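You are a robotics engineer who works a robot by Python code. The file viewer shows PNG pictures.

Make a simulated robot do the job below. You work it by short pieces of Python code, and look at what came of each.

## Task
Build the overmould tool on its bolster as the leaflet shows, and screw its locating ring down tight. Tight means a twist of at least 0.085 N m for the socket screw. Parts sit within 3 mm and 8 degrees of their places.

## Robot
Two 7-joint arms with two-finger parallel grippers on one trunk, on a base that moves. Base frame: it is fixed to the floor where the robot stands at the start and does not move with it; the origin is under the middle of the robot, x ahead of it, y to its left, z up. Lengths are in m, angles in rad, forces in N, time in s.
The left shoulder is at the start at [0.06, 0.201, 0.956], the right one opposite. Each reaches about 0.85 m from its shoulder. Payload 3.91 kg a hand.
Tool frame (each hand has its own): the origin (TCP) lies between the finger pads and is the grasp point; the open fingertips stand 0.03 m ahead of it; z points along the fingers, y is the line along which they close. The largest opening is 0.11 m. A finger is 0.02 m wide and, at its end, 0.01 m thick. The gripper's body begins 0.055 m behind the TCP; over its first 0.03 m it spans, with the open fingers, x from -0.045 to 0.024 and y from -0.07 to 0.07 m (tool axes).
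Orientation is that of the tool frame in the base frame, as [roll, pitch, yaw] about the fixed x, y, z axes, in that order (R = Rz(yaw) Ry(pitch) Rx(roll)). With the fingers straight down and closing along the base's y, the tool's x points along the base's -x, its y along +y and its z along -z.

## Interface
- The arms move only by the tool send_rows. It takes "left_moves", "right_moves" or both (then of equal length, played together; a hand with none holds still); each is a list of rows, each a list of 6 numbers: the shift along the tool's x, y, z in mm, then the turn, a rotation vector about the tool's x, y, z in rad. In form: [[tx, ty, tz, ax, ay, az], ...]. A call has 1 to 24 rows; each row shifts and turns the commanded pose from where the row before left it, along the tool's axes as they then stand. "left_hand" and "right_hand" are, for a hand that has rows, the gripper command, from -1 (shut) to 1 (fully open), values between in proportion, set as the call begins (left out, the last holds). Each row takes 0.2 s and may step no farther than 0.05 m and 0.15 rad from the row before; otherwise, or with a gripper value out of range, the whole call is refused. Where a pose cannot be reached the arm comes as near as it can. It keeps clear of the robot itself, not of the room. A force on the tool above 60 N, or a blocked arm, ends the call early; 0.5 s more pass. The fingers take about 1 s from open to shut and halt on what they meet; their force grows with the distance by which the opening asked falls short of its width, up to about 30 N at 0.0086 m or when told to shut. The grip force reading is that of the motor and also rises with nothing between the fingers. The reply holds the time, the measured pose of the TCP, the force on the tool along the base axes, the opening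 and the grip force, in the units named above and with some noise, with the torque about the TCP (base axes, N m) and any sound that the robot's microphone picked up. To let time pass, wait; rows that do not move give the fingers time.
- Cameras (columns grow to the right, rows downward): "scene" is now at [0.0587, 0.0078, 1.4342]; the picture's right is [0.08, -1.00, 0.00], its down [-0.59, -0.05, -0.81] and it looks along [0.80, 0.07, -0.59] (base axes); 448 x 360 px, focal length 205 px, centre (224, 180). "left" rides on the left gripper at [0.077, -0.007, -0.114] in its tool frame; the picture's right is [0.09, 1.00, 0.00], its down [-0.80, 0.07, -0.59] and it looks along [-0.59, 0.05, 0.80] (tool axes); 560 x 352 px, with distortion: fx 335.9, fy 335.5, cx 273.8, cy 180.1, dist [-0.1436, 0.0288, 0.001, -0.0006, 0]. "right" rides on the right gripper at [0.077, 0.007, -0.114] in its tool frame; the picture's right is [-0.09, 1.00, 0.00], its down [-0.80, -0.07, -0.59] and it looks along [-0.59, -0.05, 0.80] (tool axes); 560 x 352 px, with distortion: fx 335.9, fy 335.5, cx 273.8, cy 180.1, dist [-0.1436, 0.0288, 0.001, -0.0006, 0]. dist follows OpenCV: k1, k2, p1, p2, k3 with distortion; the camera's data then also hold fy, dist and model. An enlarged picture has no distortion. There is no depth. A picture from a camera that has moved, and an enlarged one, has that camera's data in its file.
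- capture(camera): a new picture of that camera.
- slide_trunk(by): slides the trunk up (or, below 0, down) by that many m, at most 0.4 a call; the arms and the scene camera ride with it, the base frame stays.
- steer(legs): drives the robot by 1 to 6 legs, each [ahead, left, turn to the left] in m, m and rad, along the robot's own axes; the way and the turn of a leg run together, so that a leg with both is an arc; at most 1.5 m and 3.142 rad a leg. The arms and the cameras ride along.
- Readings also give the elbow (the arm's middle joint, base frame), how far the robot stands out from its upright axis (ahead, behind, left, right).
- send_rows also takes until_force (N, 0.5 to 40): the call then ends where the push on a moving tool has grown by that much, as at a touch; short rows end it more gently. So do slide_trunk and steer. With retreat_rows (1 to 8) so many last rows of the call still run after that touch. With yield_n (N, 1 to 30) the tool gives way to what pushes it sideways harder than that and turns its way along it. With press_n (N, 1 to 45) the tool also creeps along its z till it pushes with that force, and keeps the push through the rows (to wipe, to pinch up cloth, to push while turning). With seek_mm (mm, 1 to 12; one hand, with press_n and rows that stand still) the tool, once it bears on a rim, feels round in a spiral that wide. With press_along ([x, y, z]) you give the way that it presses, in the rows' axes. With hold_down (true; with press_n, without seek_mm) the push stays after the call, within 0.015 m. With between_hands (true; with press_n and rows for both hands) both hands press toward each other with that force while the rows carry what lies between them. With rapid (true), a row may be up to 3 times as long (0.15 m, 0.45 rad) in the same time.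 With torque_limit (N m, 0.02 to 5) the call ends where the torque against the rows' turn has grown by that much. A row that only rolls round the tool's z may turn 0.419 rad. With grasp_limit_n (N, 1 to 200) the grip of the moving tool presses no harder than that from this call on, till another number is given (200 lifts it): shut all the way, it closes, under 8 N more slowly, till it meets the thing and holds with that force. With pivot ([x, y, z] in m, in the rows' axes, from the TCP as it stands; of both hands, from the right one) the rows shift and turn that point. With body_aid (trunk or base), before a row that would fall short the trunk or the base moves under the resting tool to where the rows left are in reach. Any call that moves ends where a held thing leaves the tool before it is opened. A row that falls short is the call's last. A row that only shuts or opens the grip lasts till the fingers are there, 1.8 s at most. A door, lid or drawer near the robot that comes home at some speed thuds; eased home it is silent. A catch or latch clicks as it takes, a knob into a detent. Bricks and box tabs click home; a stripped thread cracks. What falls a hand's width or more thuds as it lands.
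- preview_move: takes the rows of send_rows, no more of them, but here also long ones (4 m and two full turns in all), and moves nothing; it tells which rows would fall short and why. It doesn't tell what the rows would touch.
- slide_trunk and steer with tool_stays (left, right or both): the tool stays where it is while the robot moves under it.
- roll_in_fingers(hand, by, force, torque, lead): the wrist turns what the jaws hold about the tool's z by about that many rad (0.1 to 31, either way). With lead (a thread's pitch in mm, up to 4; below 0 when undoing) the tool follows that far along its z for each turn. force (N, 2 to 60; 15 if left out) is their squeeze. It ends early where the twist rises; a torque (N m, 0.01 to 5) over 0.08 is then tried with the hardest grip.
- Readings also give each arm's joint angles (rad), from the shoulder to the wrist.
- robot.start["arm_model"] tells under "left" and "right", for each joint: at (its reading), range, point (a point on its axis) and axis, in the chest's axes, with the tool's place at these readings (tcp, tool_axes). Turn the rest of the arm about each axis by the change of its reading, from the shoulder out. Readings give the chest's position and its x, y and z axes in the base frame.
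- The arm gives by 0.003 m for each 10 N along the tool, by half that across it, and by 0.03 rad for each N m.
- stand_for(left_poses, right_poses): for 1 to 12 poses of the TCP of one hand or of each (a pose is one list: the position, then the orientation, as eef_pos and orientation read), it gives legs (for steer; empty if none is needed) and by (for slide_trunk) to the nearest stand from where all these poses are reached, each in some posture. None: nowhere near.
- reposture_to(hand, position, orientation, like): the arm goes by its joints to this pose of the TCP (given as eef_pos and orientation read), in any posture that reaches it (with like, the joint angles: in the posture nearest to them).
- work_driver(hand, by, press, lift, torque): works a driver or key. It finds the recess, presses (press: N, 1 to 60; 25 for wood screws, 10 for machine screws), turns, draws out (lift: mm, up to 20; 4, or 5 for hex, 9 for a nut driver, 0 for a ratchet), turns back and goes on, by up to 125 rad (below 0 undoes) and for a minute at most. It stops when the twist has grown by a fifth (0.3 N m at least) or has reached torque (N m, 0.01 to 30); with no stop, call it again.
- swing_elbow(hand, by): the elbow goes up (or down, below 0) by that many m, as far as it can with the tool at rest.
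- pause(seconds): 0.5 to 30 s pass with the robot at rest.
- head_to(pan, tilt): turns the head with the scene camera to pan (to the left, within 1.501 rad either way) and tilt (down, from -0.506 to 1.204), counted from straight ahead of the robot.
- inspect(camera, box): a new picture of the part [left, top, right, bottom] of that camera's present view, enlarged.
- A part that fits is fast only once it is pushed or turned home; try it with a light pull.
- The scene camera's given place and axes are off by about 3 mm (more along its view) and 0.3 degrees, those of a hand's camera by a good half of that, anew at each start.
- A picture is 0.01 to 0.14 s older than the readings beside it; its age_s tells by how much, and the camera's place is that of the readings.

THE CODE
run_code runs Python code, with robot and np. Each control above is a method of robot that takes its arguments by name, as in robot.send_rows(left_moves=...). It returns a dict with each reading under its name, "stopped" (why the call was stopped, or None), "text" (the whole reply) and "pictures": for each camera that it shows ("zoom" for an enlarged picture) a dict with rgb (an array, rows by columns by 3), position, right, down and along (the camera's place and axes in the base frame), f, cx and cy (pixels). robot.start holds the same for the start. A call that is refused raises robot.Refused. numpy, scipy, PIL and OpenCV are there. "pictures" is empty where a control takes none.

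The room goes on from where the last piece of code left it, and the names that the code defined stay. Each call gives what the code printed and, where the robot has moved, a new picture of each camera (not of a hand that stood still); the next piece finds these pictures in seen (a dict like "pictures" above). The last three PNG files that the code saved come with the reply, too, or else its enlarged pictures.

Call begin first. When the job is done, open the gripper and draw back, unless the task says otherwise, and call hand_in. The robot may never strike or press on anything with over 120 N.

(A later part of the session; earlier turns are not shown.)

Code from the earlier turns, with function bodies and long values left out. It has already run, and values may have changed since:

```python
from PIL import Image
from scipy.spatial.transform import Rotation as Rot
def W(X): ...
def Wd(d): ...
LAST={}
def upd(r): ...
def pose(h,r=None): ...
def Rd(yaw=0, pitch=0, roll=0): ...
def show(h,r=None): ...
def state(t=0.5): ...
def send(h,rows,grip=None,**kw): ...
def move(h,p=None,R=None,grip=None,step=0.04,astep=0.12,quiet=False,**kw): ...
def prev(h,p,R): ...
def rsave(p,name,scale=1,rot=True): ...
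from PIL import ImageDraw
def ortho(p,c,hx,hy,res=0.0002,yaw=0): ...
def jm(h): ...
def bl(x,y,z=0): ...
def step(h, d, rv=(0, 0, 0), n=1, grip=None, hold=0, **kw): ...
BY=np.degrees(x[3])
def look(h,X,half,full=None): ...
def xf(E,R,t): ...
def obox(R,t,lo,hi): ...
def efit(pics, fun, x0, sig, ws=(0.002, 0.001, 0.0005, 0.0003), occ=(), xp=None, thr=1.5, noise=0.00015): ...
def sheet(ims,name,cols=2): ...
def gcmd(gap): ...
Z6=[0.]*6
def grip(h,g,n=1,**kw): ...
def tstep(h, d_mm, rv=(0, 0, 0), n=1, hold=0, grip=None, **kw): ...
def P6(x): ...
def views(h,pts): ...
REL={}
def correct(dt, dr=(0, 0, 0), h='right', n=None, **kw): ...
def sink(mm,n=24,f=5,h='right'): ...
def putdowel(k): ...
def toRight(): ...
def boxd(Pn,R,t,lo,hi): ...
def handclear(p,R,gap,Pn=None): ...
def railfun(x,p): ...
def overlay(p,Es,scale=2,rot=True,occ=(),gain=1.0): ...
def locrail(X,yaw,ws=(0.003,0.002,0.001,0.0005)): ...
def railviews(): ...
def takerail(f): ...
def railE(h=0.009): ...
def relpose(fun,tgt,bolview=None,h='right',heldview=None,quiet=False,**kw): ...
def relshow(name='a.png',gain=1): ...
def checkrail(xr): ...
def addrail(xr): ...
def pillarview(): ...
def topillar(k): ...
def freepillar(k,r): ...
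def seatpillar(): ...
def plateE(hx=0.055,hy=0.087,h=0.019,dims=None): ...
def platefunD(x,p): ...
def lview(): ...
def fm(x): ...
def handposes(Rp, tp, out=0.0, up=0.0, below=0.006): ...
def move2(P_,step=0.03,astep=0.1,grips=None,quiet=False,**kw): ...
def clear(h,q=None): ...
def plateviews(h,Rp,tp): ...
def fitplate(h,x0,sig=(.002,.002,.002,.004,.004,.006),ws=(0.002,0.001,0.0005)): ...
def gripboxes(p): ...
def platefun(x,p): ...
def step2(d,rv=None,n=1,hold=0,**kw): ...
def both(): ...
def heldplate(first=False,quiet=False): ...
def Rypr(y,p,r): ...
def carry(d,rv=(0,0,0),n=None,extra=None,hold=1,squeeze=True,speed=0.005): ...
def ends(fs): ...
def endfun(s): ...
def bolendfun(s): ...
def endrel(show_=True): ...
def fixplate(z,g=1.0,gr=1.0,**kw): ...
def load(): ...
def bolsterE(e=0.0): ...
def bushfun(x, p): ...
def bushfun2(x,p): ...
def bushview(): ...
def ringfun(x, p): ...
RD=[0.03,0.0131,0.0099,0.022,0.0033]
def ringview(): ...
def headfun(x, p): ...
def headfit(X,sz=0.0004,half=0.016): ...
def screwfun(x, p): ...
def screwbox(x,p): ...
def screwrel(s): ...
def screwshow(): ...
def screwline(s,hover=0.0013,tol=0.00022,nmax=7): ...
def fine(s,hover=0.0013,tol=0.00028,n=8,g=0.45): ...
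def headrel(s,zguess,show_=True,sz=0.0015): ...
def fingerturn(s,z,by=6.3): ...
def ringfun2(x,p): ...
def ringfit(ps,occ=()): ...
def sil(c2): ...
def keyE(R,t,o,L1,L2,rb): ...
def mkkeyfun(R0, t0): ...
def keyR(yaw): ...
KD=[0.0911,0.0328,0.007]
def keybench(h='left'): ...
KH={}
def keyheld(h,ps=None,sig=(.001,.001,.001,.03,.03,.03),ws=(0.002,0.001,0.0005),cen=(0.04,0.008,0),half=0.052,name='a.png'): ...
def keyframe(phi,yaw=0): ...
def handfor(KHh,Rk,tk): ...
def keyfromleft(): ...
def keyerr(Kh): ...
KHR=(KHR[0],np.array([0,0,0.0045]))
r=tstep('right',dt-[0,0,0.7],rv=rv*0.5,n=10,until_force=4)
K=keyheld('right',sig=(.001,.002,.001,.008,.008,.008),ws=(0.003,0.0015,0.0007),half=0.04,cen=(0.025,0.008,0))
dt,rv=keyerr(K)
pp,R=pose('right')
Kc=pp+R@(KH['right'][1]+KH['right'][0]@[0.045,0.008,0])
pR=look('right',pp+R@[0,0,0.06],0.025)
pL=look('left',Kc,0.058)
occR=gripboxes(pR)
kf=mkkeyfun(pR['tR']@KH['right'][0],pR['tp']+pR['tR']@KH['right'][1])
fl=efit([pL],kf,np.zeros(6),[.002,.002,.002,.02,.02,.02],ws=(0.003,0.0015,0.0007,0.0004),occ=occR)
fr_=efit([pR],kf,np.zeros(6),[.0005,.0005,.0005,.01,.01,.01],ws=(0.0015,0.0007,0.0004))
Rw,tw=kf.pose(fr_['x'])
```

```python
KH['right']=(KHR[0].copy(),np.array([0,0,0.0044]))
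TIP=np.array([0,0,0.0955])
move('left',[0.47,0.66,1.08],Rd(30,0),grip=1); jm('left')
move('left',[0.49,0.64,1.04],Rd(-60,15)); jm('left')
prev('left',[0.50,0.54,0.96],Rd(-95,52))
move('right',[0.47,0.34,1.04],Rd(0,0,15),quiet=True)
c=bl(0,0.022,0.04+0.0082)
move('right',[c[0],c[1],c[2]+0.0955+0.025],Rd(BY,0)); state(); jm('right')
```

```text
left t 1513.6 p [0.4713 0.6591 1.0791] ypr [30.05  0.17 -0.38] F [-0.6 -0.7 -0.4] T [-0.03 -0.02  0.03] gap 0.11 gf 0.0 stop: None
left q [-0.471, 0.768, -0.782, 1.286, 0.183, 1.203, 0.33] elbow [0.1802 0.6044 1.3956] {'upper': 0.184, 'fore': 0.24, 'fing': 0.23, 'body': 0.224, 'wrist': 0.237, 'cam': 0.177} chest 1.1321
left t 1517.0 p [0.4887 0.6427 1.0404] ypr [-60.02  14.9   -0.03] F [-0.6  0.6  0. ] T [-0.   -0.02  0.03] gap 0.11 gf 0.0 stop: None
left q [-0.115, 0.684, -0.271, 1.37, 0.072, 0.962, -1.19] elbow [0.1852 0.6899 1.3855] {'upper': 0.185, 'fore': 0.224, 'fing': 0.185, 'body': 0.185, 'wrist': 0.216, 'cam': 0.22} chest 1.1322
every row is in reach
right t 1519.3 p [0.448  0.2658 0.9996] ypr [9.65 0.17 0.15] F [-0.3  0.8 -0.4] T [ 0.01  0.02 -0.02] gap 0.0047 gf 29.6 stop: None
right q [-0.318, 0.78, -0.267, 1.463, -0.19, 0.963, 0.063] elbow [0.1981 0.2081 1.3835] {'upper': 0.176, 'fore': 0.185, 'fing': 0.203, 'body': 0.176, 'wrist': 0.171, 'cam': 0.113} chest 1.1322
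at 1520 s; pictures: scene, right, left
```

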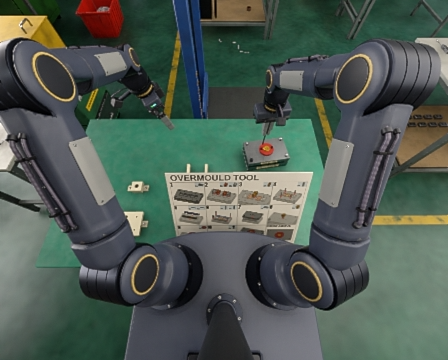

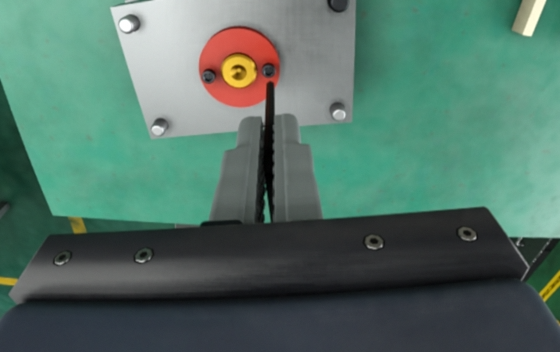

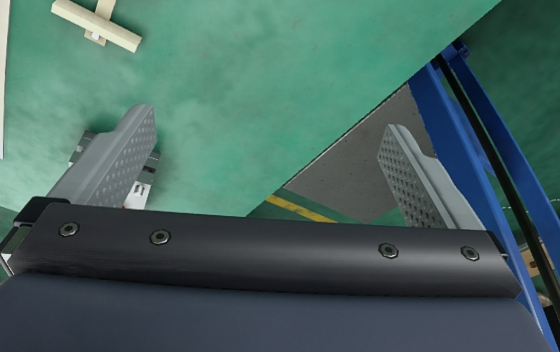

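```python
move('left',[0.495,0.57,1.0],Rd(-85,35),astep=0.09); jm('left')
assert min(clear('left').values())>0.05
move('left',[0.495,0.52,0.96],Rd(-97,52),astep=0.09); jm('left')
def side(s,half=0.02,name='b.png',dz=0.048):
    p=look('left',bl(0,s*0.022,dz),half); 
    if name: rsave(p,name,scale=2)
    return p
def tipfun(x,p):
    kf=mkkeyfun(p['tR']@KH['right'][0],p['tp']+p['tR']@KH['right'][1]); return kf(x,p)
def tiprel(s,z,name='a.png'):
    state(); pp,R=pose('right')
    ps=views('right',[(pp+R@(TIP+[0,0,0.002]),0.018),(bl(0,0,0.038),0.036)]); p=ps[0]
    kf=mkkeyfun(p['tR']@KH['right'][0],p['tp']+p['tR']@KH['right'][1])
    fk_=efit(ps[:1],kf,np.zeros(6),[.0002,.0002,.0001,.01,.01,.003],ws=(0.001,0.0006,0.0004))
    Rw,tw=kf.pose(fk_['x']); tip=tw+Rw[:,0]*KD[0]
    occ=[obox(Rw,tw,[0,-.0035,-.0035],[KD[0]+0.0005,.0035,.0035])]
    fr=ringfit(ps,occ); Rb,tb=P6(fr['x'])
    t=Rb.T@(tip-tb)-[0.0,s*0.022,RD[2]+z]
    REL.update(ps=ps,fb=fr,Rb=Rb,th=tip,tb=tb)
    print('tip over head mm',np.round(t*1000,2),'lean',np.round(np.degrees(Rw[:2,0]),2),'| tip in tool',np.round(p['tR'].T@(tip-p['tp'])*1000,2),round(fk_['inl'],2),'| ring',np.round((tb-bl(0,0,.03))*1000,1),round(fr['inl'],2),'F',np.round(Wd(LAST['right_force']),1))
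    if name: sheet([overlay(q,[ringfun2(fr['x'],q),kf(fk_['x'],q)],1.5) for q in ps],name,2)
    return t
t=tiprel(1,0.0082)
correct(-t+[0,0,0.006])
t=tiprel(1,0.0082); side(1)
```

```text
left t 1521.6 p [0.4947 0.5694 1.0017] ypr [-84.66  34.95  -0.15] F [ 0.5 -0.3 -0.5] T [ 0.01  0.01 -0.02] gap 0.11 gf 0.1 stop: None
left q [0.119, 0.833, 0.04, 1.309, 0.279, 0.99, -1.731] elbow [0.2206 0.7264 1.3367] {'upper': 0.168, 'fore': 0.196, 'fing': 0.186, 'body': 0.19, 'wrist': 0.216, 'cam': 0.226} chest 1.1314
left t 1523.1 p [0.4975 0.5197 0.9589] ypr [-97.04  52.2   -0.03] F [-0.8 -0.5  0.6] T [-0.   -0.05 -0.01] gap 0.11 gf 0.1 stop: None
left q [0.248, 1.073, 0.223, 1.145, 0.377, 1.138, -1.991] elbow [0.2606 0.7448 1.257 ] {'upper': 0.135, 'fore': 0.167, 'fing': 0.202, 'body': 0.199, 'wrist': 0.223, 'cam': 0.242} chest 1.1314
tip over head mm [-0.16  0.85 27.07] lean [0.12 0.15] | tip in tool [ 0.12 -0.25 95.5 ] 1.0 | ring [-1.6  0.2 -1.1] 0.82 F [ 0.2  0.1 -0.7]
tip over head mm [0.25 0.36 4.97] lean [0.2 0.1] | tip in tool [ 0.05 -0.27 95.5 ] 1.0 | ring [-0.6  0.5 -0. ] 0.8 F [ 0.5 -1.   0.3]
at 1525 s; pictures: scene, right, left, a.png, b.png
```

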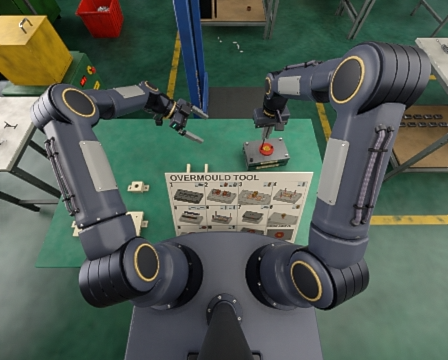

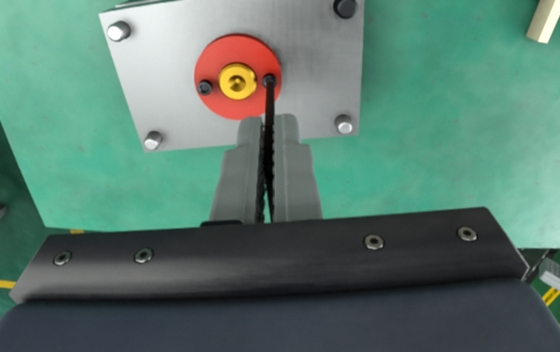

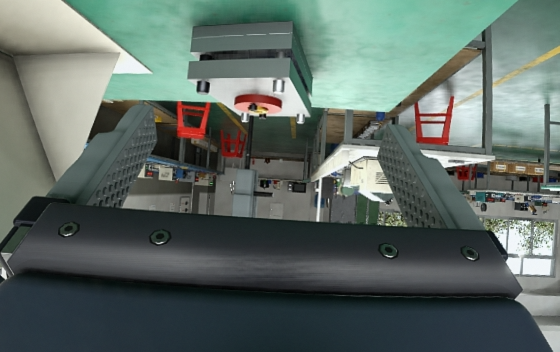

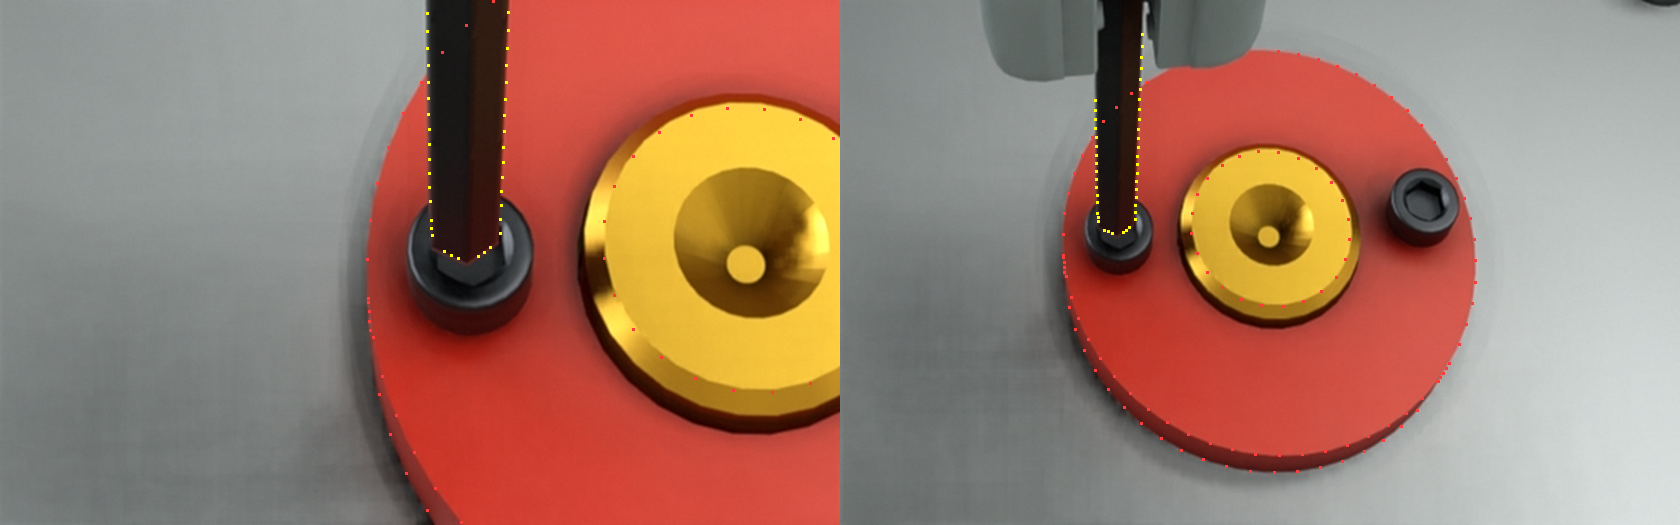

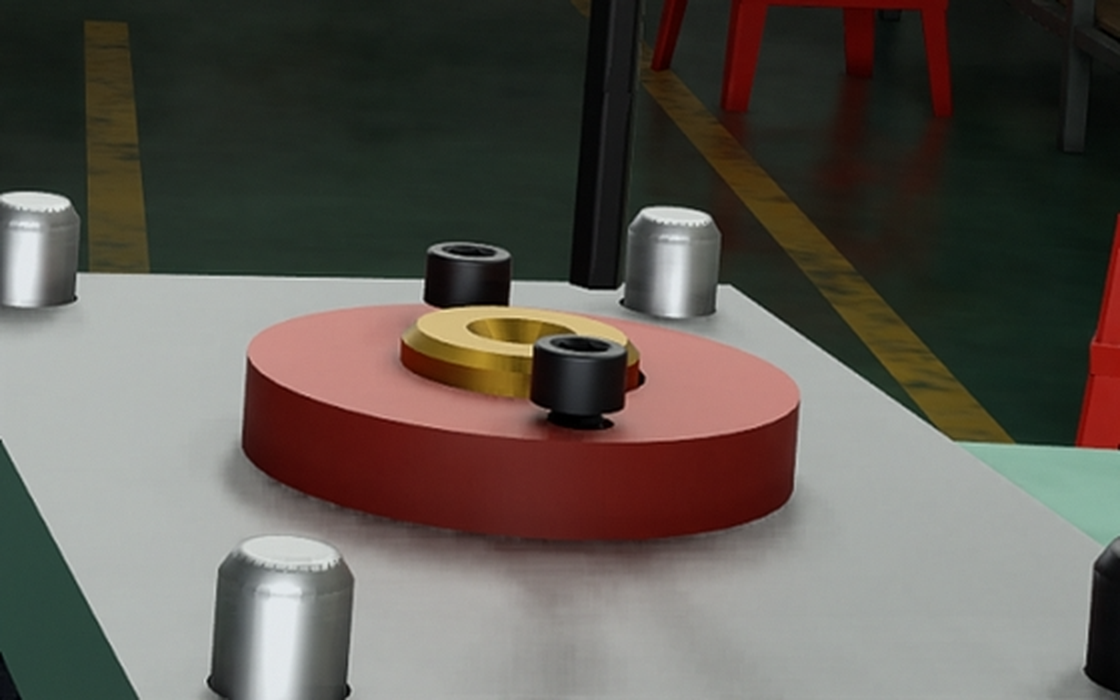

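```python
KH['right']=(KHR[0].copy(),np.array([0.0003,-0.0001,0.0033])); TIP=np.array([0.0005,-0.0003,0.0944])
correct([0.0006,-0.0004,-0.0005])
t=tiprel(1,0.0082)
def brief(r): print([l for l in r['text'].split('\n') if not l.startswith(('left','right','chest','head','robot','stands','trunk'))], r['stopped'])
r=upd(robot.work_driver(hand='right',by=10.5,press=10,lift=5,torque=0.08)); brief(r)
state(); show('right'); jm('right'); side(1)
```

```text
tip over head mm [ 0.72 -0.44  6.31] lean [0.06 0.1 ] | tip in tool [ 0.46 -0.26 94.4 ] 1.0 | ring [-0.4 -0.1 -1. ] 0.8 F [0.3 0.4 0.1]
['t: 1576.5', 'stops so far: 1', 'turned: 0.0', 'stopped: the bit has found no recess'] the bit has found no recess
right t 1577.0 p [0.4484 0.2646 0.9719] ypr [-143.85    1.38    0.02] F [-0.8 -0.1  5.9] T [-0.06  0.07  0.01] gap 0.0047 gf 29.9 stop: None
right q [0.374, 1.007, 0.85, 1.461, -1.103, 1.306, -3.002] elbow [0.2339 0.0576 1.2652] {'upper': 0.123, 'fore': 0.135, 'fing': 0.198, 'body': 0.14, 'wrist': 0.152, 'cam': 0.197} chest 1.1321
at 1577 s; pictures: scene, right, a.png, b.png
```

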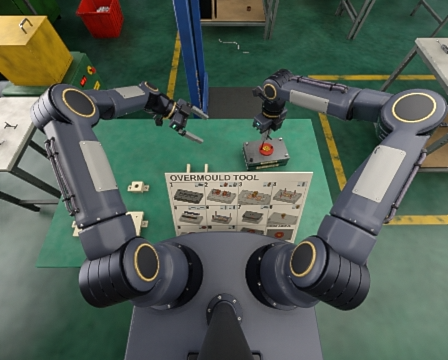

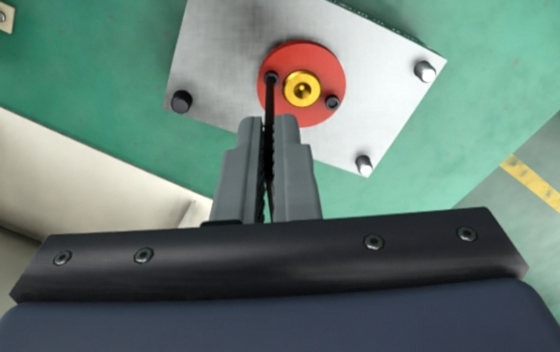

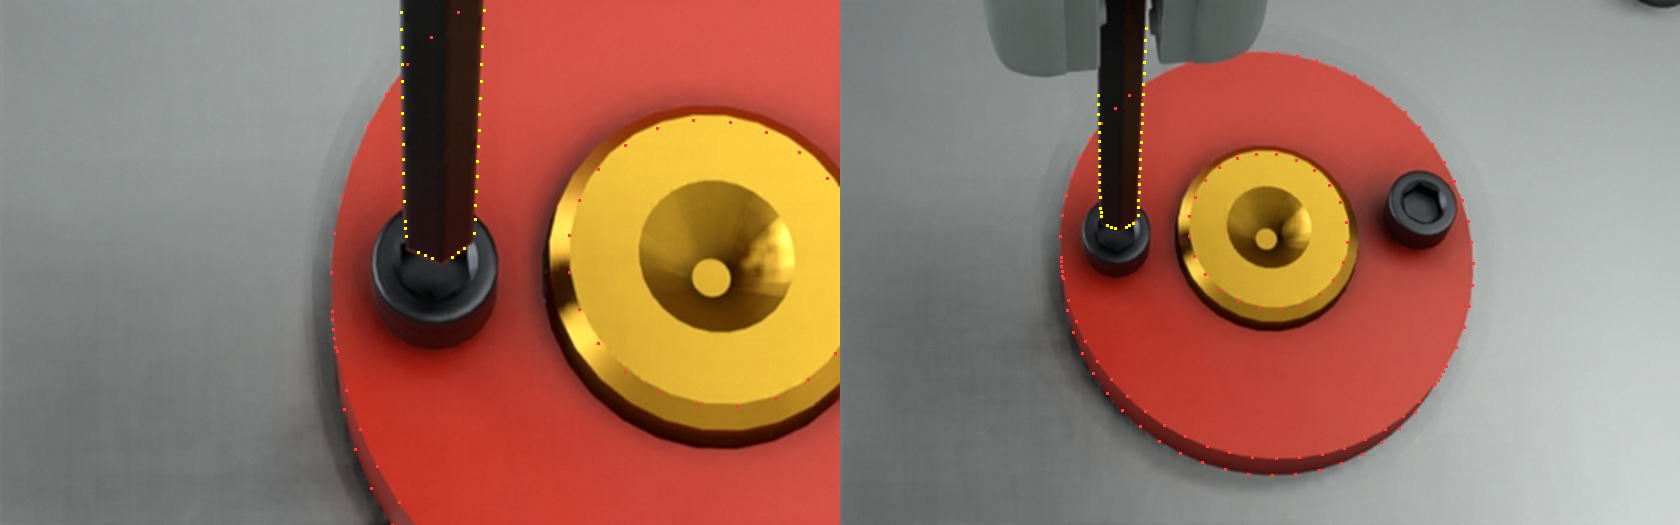

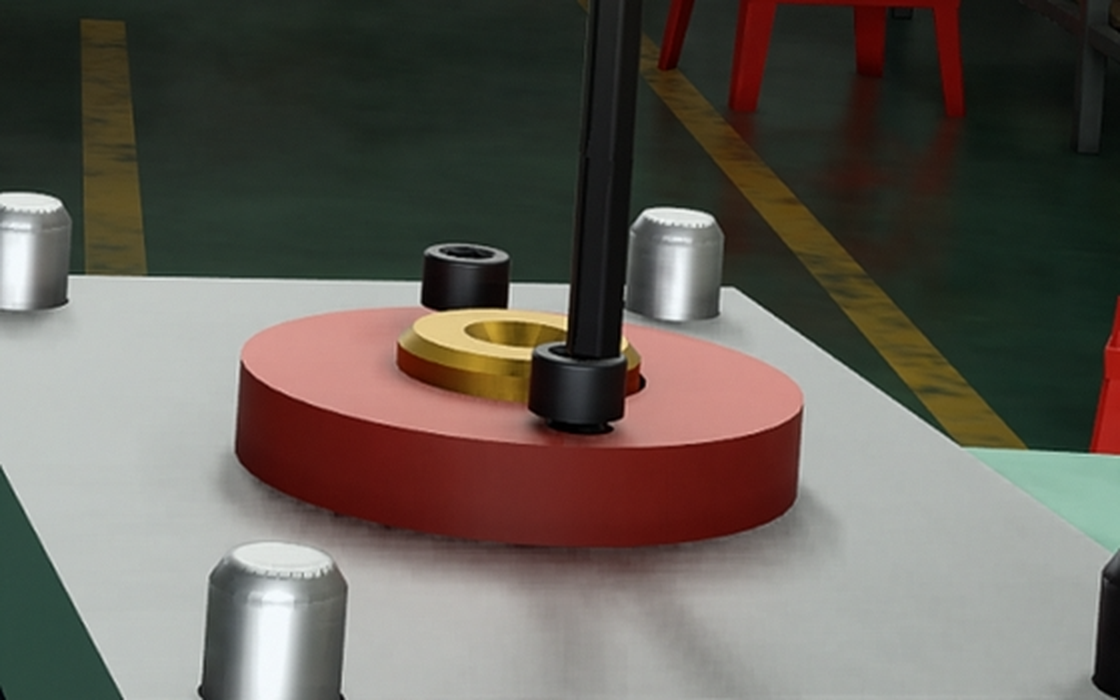

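```python
tstep('right',[0,0,-8],n=4); state(); show('right')
pp,R=pose('right'); tip=pp+R@TIP
Rn=Rd(-144,0); move('right',tip-Rn@TIP,Rn)
t=tiprel(1,0.0078); side(1); jm('right')
```

```text
right t 1578.7 p [0.4488 0.2652 0.9769] ypr [-143.73    1.2    -0.15] F [-0.1  0.1 -0.7] T [-0.01 -0.02 -0.01] gap 0.0047 gf 30.5 stop: None
right t 1579.2 p [0.447  0.2637 0.9775] ypr [-143.73    0.29    0.03] F [ 0.1 -0.6 -0.5] T [0.   0.   0.01] gap 0.0047 gf 30.6 stop: None
tip over head mm [-2.4  -0.86  5.19] lean [-0.23 -0.01] | tip in tool [ 0.39 -0.45 94.4 ] 1.0 | ring [-1.1  0.5 -0.5] 0.79 F [-0.  -0.2  0.1]
right q [0.386, 0.986, 0.859, 1.484, -1.1, 1.288, -2.998] elbow [0.2303 0.0534 1.271 ] {'upper': 0.127, 'fore': 0.137, 'fing': 0.195, 'body': 0.137, 'wrist': 0.15, 'cam': 0.194} chest 1.132
at 1580 s; pictures: scene, right, a.png, b.png
```

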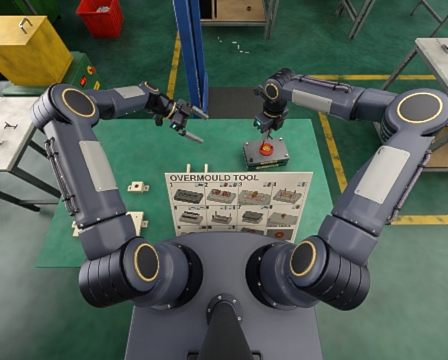

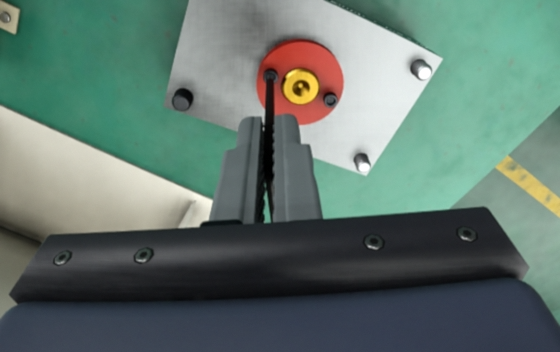

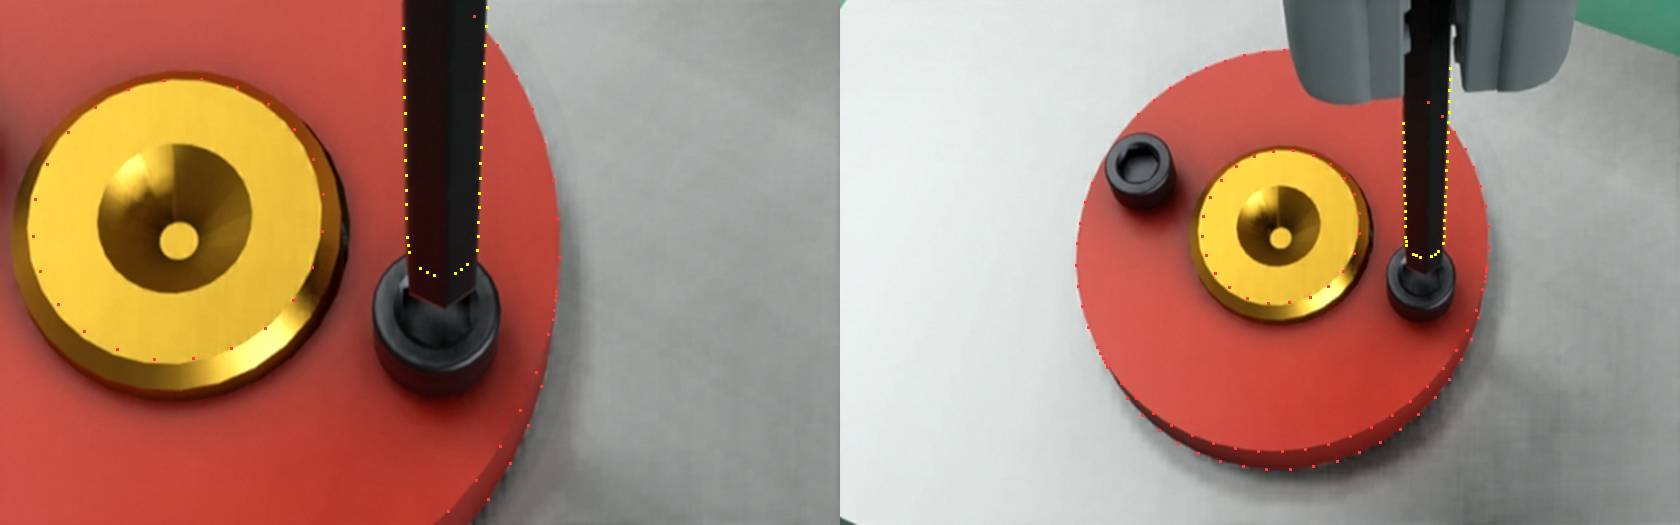

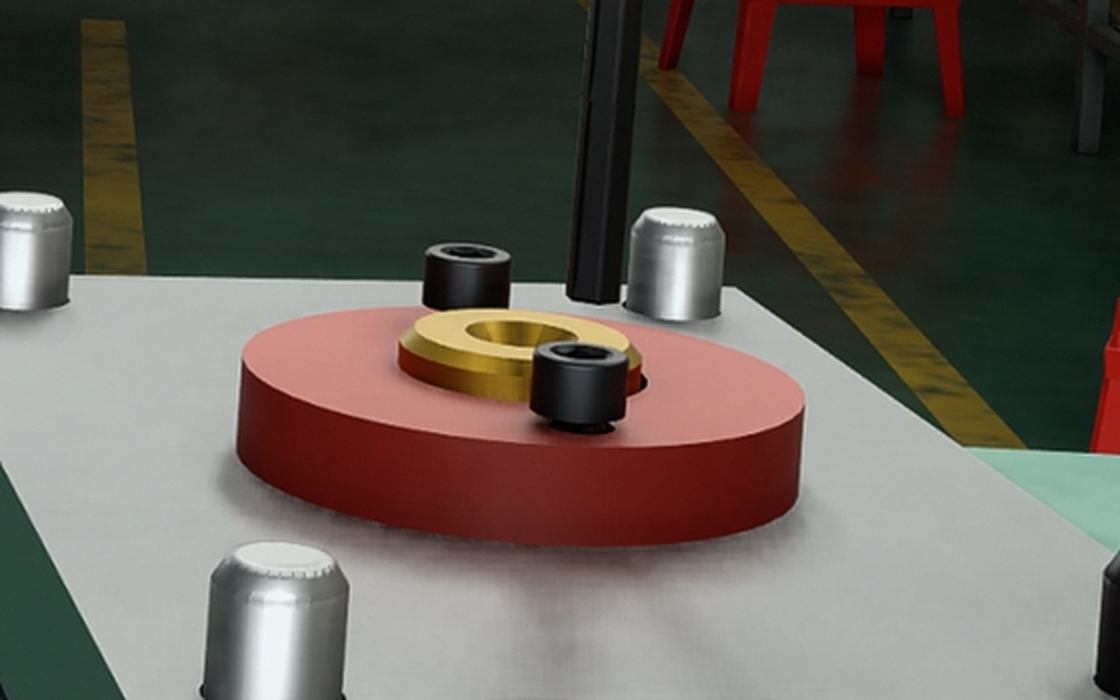

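```python
def keytip(p,wide=False):
    # refit the key, letting it swivel in the pads
    Rk,tk=KH['right']; piv=np.array([0.014,0,0])
    Rw0,tw0=p['tR']@Rk,p['tp']+p['tR']@tk; c0=tw0+Rw0@piv
    def pose_(x):
        dR=Rot.from_rotvec(p['tR']@np.array([x[0],x[1],0])).as_matrix(); return dR@Rw0,c0+dR@(tw0-c0)
    def fun(x,q):
        R,t=pose_(x); return xf(keyE(Rw0,tw0,q['position'],*KD),R,t),[]
    f=efit([p],fun,[0,0],[.03,.05],ws=((0.004,0.0025) if wide else ())+(0.0012,0.0007,0.0004))
    R,t=pose_(f['x']); return R,t,f,fun
def tiprel(s,z,name='a.png',wide=False,keep=True):
    global TIP
    state(); pp,R=pose('right')
    ps=views('right',[(pp+R@(TIP+[0,0,0.002]),0.018),(bl(0,0,0.038),0.036)]); p=ps[0]
    Rw,tw,fk_,kf=keytip(p,wide); tip=tw+Rw[:,0]*KD[0]
    if keep: KH['right']=(p['tR'].T@Rw,p['tR'].T@(tw-p['tp'])); TIP=p['tR'].T@(tip-p['tp'])
    occ=[obox(Rw,tw,[0,-.0035,-.0035],[KD[0]+0.0005,.0035,.0035])]
    fr=ringfit(ps,occ); Rb,tb=P6(fr['x'])
    t=Rb.T@(tip-tb)-[0.0,s*0.022,RD[2]+z]
    REL.update(ps=ps,fb=fr,Rb=Rb,th=tip,tb=tb,Rw=Rw)
    print('tip over head mm',np.round(t*1000,2),'lean',np.round(np.degrees(Rw[:2,0]),2),'| tip in tool',np.round(p['tR'].T@(tip-p['tp'])*1000,2),round(fk_['inl'],2),'| ring',np.round((tb-bl(0,0,.03))*1000,1),round(fr['inl'],2),'F',np.round(Wd(LAST['right_force']),1))
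    if name: sheet([overlay(q,[ringfun2(fr['x'],q),kf(fk_['x'],q)],1.5) for q in ps],name,2)
    return t
step('right',[0,0,0.016],n=2)
KH['right']=(Rot.from_rotvec([0,np.radians(1.7),0]).as_matrix()@KH['right'][0],KH['right'][1]-[0.0004,0,0])
t=tiprel(1,0.0078,wide=True)
def sockfit(s,z,name='c.png'):
    Rb,tb=REL['Rb'],REL['tb']; p=REL['ps'][0]
    X=tb+Rb@[0,s*0.022,RD[2]+z]
    p=look('right',X-[0,0,0.002],0.012); p2=look('right',bl(0,0,0.038),0.036)
    fr=ringfit([p2]); Rb,tb=P6(fr['x']); X=tb+Rb@[0,s*0.022,RD[2]+z]
    f=efit([p],headfun,np.r_[X,0,0,0],[.0002,.0002,.001,.004,.004,1e-5],ws=(0.001,0.0006,0.0004))
    c=f['x'][:3]; res=0.00004
    a=ortho(p,c-[0,0,0.0004],0.006,0.006,res,0).astype(float); g=np.log(a.mean(2)+6)
    from scipy.ndimage import gaussian_filter
    gx=-gaussian_filter(g,2.5,order=(1,0)); gy=-gaussian_filter(g,2.5,order=(0,1))
    n=g.shape[0]; xx,yy=np.meshgrid((n/2-np.arange(n))*res,(n/2-np.arange(n))*res,indexing='ij'); rad=np.hypot(xx,yy)
    m=(rad>0.0019)&(rad<0.0029); w=np.hypot(gx,gy)[m]; th=np.arctan2(gy,gx)[m]
    z6=(w**1.5*np.exp(6j*th)).sum(); ang=(np.degrees(np.angle(z6))/6+30)%60
    print('head',np.round((Rb.T@(c-tb)-[0,s*0.022,RD[2]])*1000,2),round(f['inl'],2),'corner angle',round(ang,1),'strength',round(abs(z6)/(w**1.5).sum(),2))
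    im=Image.fromarray(np.clip(a*2.2,0,255).astype(np.uint8)).resize((600,600),Image.LANCZOS); d=ImageDraw.Draw(im)
    for k in range(6):
        q=np.radians(ang+60*k); u=300-np.sin(q)*0.003/res*600/n; v=300-np.cos(q)*0.003/res*600/n; d.ellipse([u-3,v-3,u+3,v+3],fill=(255,255,0))
    if name: im.save(name)
    return ang,Rb.T@(c-tb)-[0,s*0.022,RD[2]]
ang,hd=sockfit(1,0.0078)
```

```text
tip over head mm [-0.47  0.13 21.27] lean [1.16 0.9 ] | tip in tool [ 2.56 -0.19 94.36] 1.0 | ring [ 0.   0.7 -0. ] 0.78 F [-0.1  0.2 -0.6]
head [ 0.13 -0.19  6.46] 0.96 corner angle 30.1 strength 0.61
at 1581 s; pictures: scene, right, a.png, c.png
```

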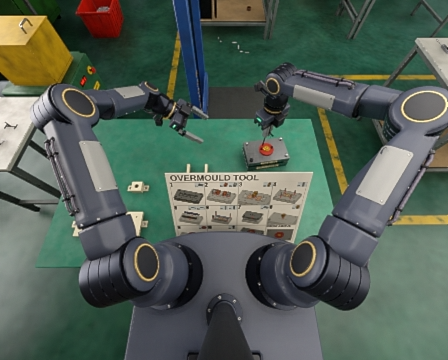

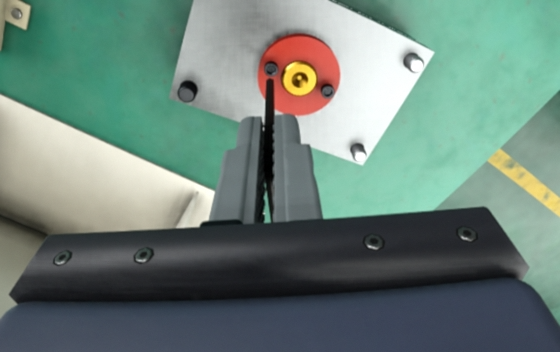

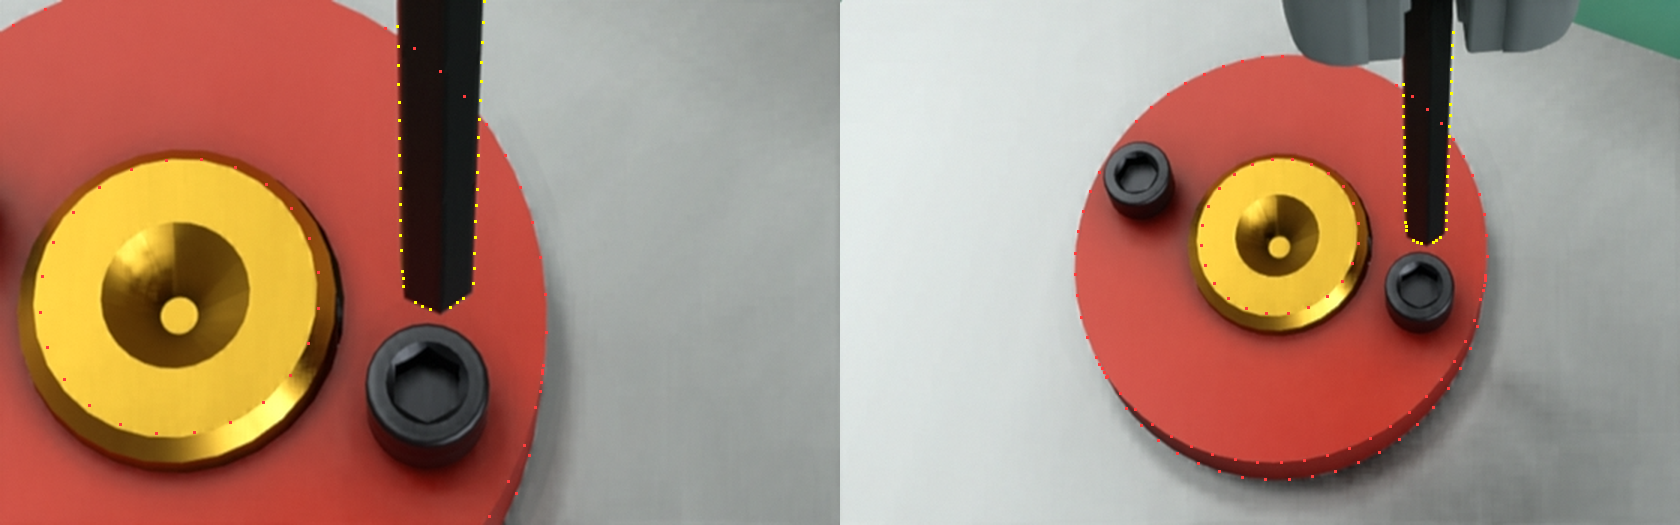

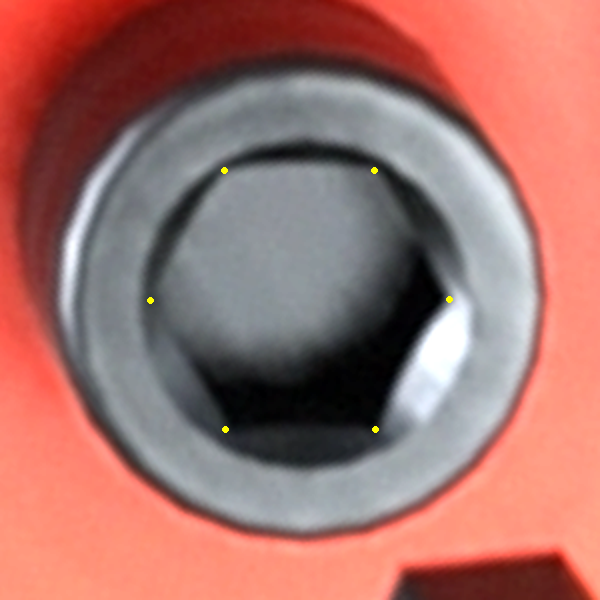

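```python
def keyyaw():
    pp,R=pose('right'); v=R@KH['right'][0][:,1]; return np.degrees(np.arctan2(v[1],v[0]))
def keyset(dtip,yaw,n=3):
    # stand the key upright with its short leg at this yaw, shifting the tip by dtip (work frame)
    state(); pp,R=pose('right'); tip=pp+R@TIP
    v=np.array([np.cos(np.radians(yaw)),np.sin(np.radians(yaw)),0]); u=np.array([0,0,-1.])
    Rn=np.c_[u,v,np.cross(u,v)]@KH['right'][0].T
    return step('right',tip+dtip-Rn@TIP-pp,Rot.from_matrix(Rn@R.T).as_rotvec(degrees=True),n=n)
def near60(ang,y): return y+((ang-y+30)%60-30)
ZH={1:0.0076,-1:0.0082}
HOFF=np.array([0.00018,-0.00013,0])
y=near60(ang,keyyaw()); print(keyyaw(),y)
keyset(REL['Rb']@(HOFF-t+[0,0,0.005]),y,n=4)
t=tiprel(1,ZH[1]); print(keyyaw())
correct((HOFF-t)*[0.7,0.7,0]+[0,0,0.002-t[2]])
t=tiprel(1,ZH[1]); print(keyyaw()); side(1)
```

```text
-143.73283696179666 -149.93664296508558
tip over head mm [ 0.33 -0.37  5.13] lean [-0.01 -0.07] | tip in tool [ 2.5  -0.21 94.36] 0.97 | ring [ 0.6 -0.2 -0.4] 0.82 F [ 0.3  0.6 -0.1]
-150.03250631338784
tip over head mm [-0.01  0.    1.74] lean [ 0.   -0.03] | tip in tool [ 2.62 -0.23 94.36] 0.94 | ring [-0.4  0.6 -0.6] 0.81 F [-0.1 -0.3  0. ]
-150.0326164355914
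at 1584 s; pictures: scene, right, a.png, b.png
```

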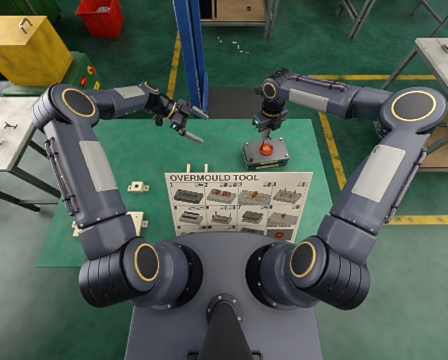

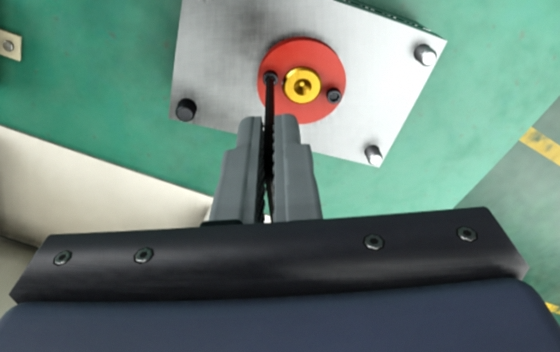

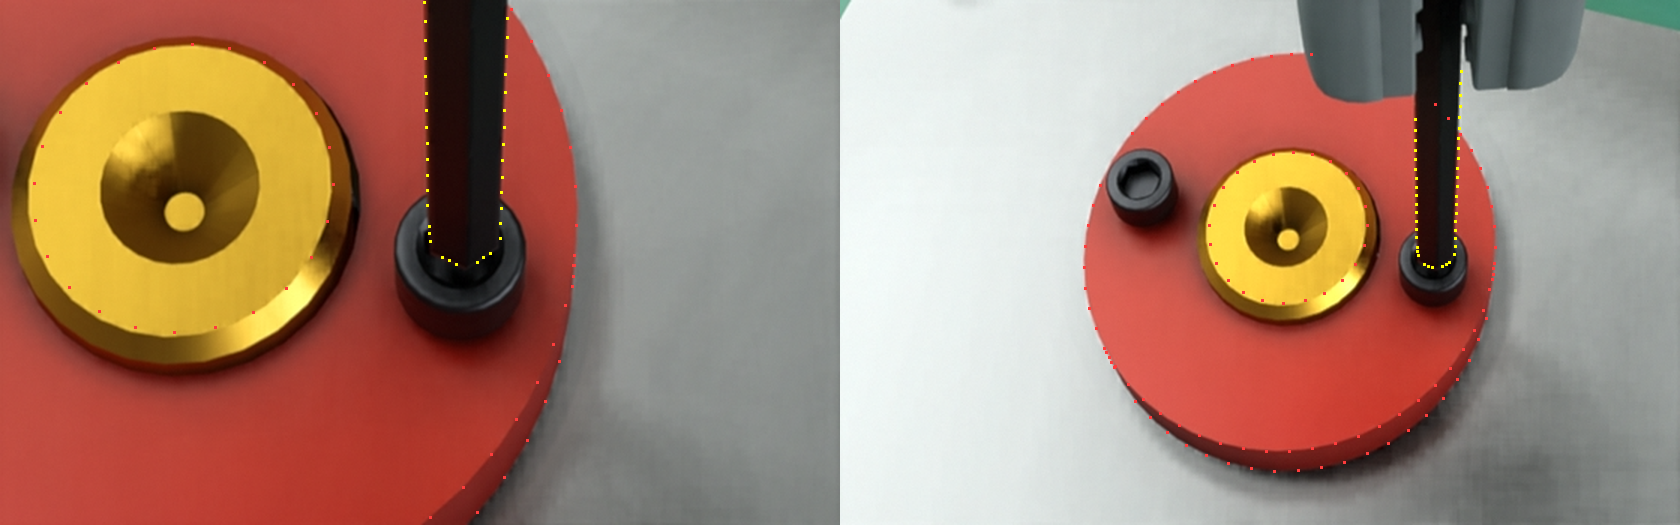

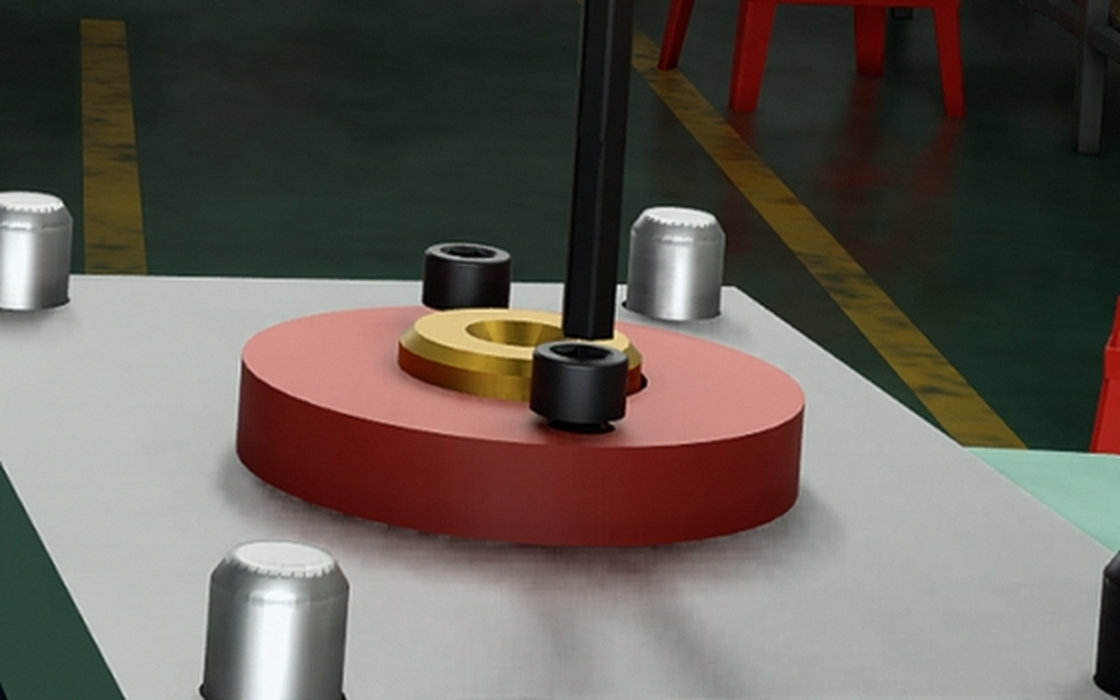

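```python
HOFFS={1:np.array([0.0006,-0.00013,0]),-1:np.array([0.0004,-0.00013,0])}
correct((HOFFS[1]-t)*[0.9,0.7,0])
t=tiprel(1,ZH[1],None); side(1,name='c.png')
s=sink(t[2]*1000+3.2,n=14,f=3)
t=tiprel(1,ZH[1],keep=False); side(1); show('right')
```

```text
tip over head mm [-0.01 -0.08  1.8 ] lean [ 0.02 -0.06] | tip in tool [ 2.58 -0.18 94.36] 0.94 | ring [-0.3  0.7 -0.7] 0.81 F [ 0.1  0.4 -0.8]
sank 5.5 of 5.0 F [ 0.7 -0.2  0. ] 
tip over head mm [ 0.09 -0.26 -3.17] lean [-0.13 -0.09] | tip in tool [ 2.31 -0.27 94.37] 0.88 | ring [-0.  -0.  -0.8] 0.82 F [ 0.2 -0.6  0.4]
right t 1589.1 p [0.4507 0.2659 0.9674] ypr [-150.03    1.66    0.15] F [ 0.2 -0.6  0.4] T [-0.03  0.02  0.01] gap 0.0047 gf 29.6 stop: None
at 1589 s; pictures: scene, right, c.png, a.png, b.png
```

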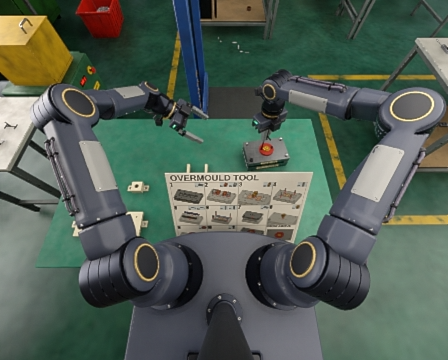

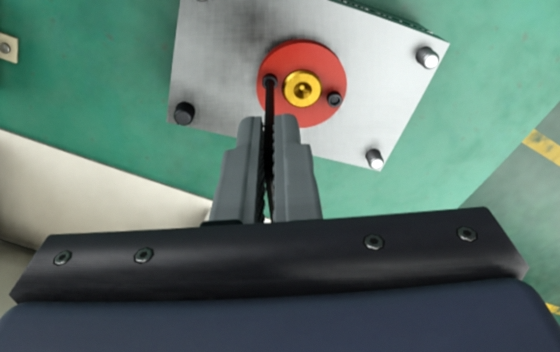

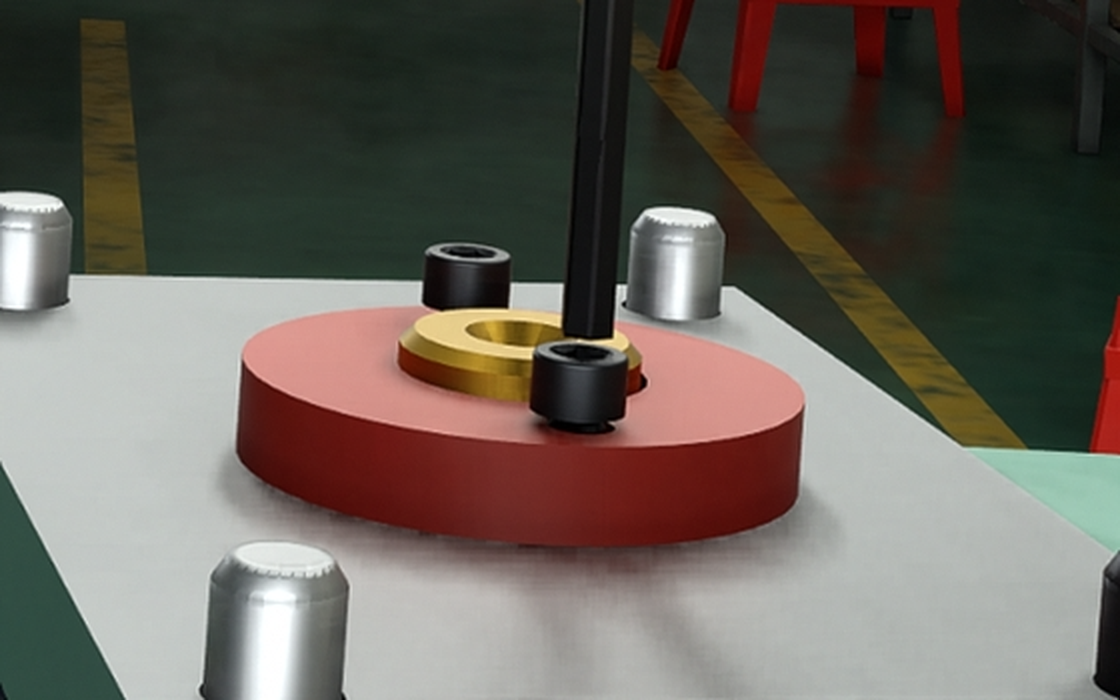

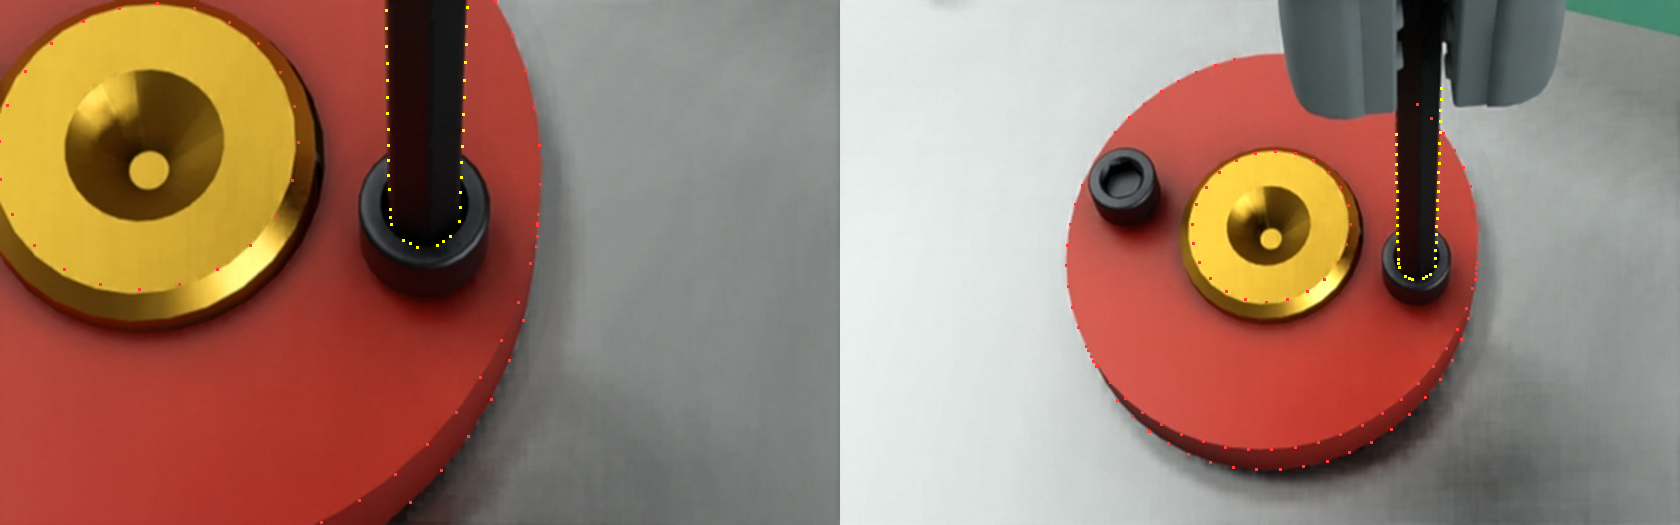

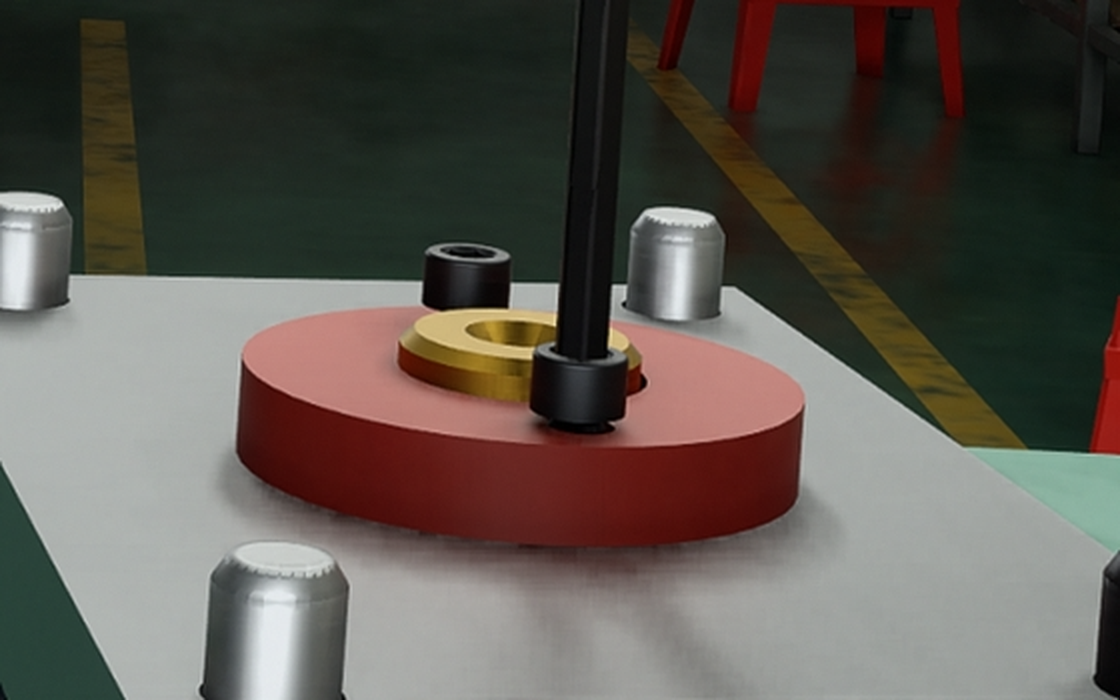

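```python
def tq(n=10):
    T=[];F=[]
    for i in range(n):
        r=send('right',[Z6]); T.append(Wd(LAST['right_ft_torque'])); F.append(Wd(LAST['right_force']))
    T=np.array(T);F=np.array(F); pp,R=pose('right')
    Tt=T.mean(0)-np.cross(R@TIP,F.mean(0))
    return Tt[2],T[:,2].std()/np.sqrt(n),F.mean(0)
def turn(deg,per=7.5,lead=True,**kw):
    u=KH['right'][0][:,0]; n=int(np.ceil(abs(deg)/per)); a=np.radians(deg/n)
    dR=Rot.from_rotvec(u*a).as_matrix(); dt=(TIP-dR@TIP)*1000+u*(deg/n/360*lead)
    return send('right',[[float(x) for x in list(dt)+list(u*a)]]*n,**kw)
def tqs(n=10,tag=''):
    T,sd,F=tq(n); print(tag,'yaw %.1f'%keyyaw(),'twist %.3f +-%.3f'%(T,sd),'F',np.round(F,1),'z %.4f'%pose('right')[0][2],'gap',LAST['right_finger_gap'],'q7',LAST['right_joint angles'][6]); return T,F
tqs(12,'base')
sink(1.2,n=4,f=2.5); tqs(8,'seated')
for i in range(3):
    r=turn(100,torque_limit=0.09); T,F=tqs(8,str(r['stopped']))
    if r['stopped'] or T>0.06 or np.hypot(*F[:2])>6: break
jm('right'); side(1); t=tiprel(1,ZH[1]-0.0008,keep=False)
```

```text
base yaw -150.0 twist 0.000 +-0.004 F [-0.2 -0.1 -0.2] z 0.9674 gap 0.0047 q7 -2.902
sank 0.5 of 1.2 F [-1.4  0.1  2.9] 
seated yaw -150.0 twist 0.009 +-0.007 F [ 0.1 -0.6  2.6] z 0.9669 gap 0.0047 q7 -2.896
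None yaw 109.8 twist 0.007 +-0.009 F [-0.3  0.6  2.7] z 0.9668 gap 0.0047 q7 -1.258
None yaw 9.7 twist -0.004 +-0.009 F [ 0.1 -0.1  2.6] z 0.9665 gap 0.0047 q7 0.37
None yaw -90.0 twist 0.006 +-0.006 F [-0.2 -0.5  2.2] z 0.9668 gap 0.0047 q7 1.918
right q [-0.223, 0.829, -0.141, 1.478, -0.346, 0.909, 1.918] elbow [0.2119 0.1927 1.3665] {'upper': 0.167, 'fore': 0.166, 'fing': 0.199, 'body': 0.148, 'wrist': 0.17, 'cam': 0.183} chest 1.1331
tip over head mm [ 0.78  1.08 -3.66] lean [0.2  1.17] | tip in tool [ 3.96 -0.19 94.31] 0.75 | ring [-0.1  0.3 -0.9] 0.92 F [ 0.  -0.1  2.1]
at 1614 s; pictures: scene, right, b.png, a.png
```

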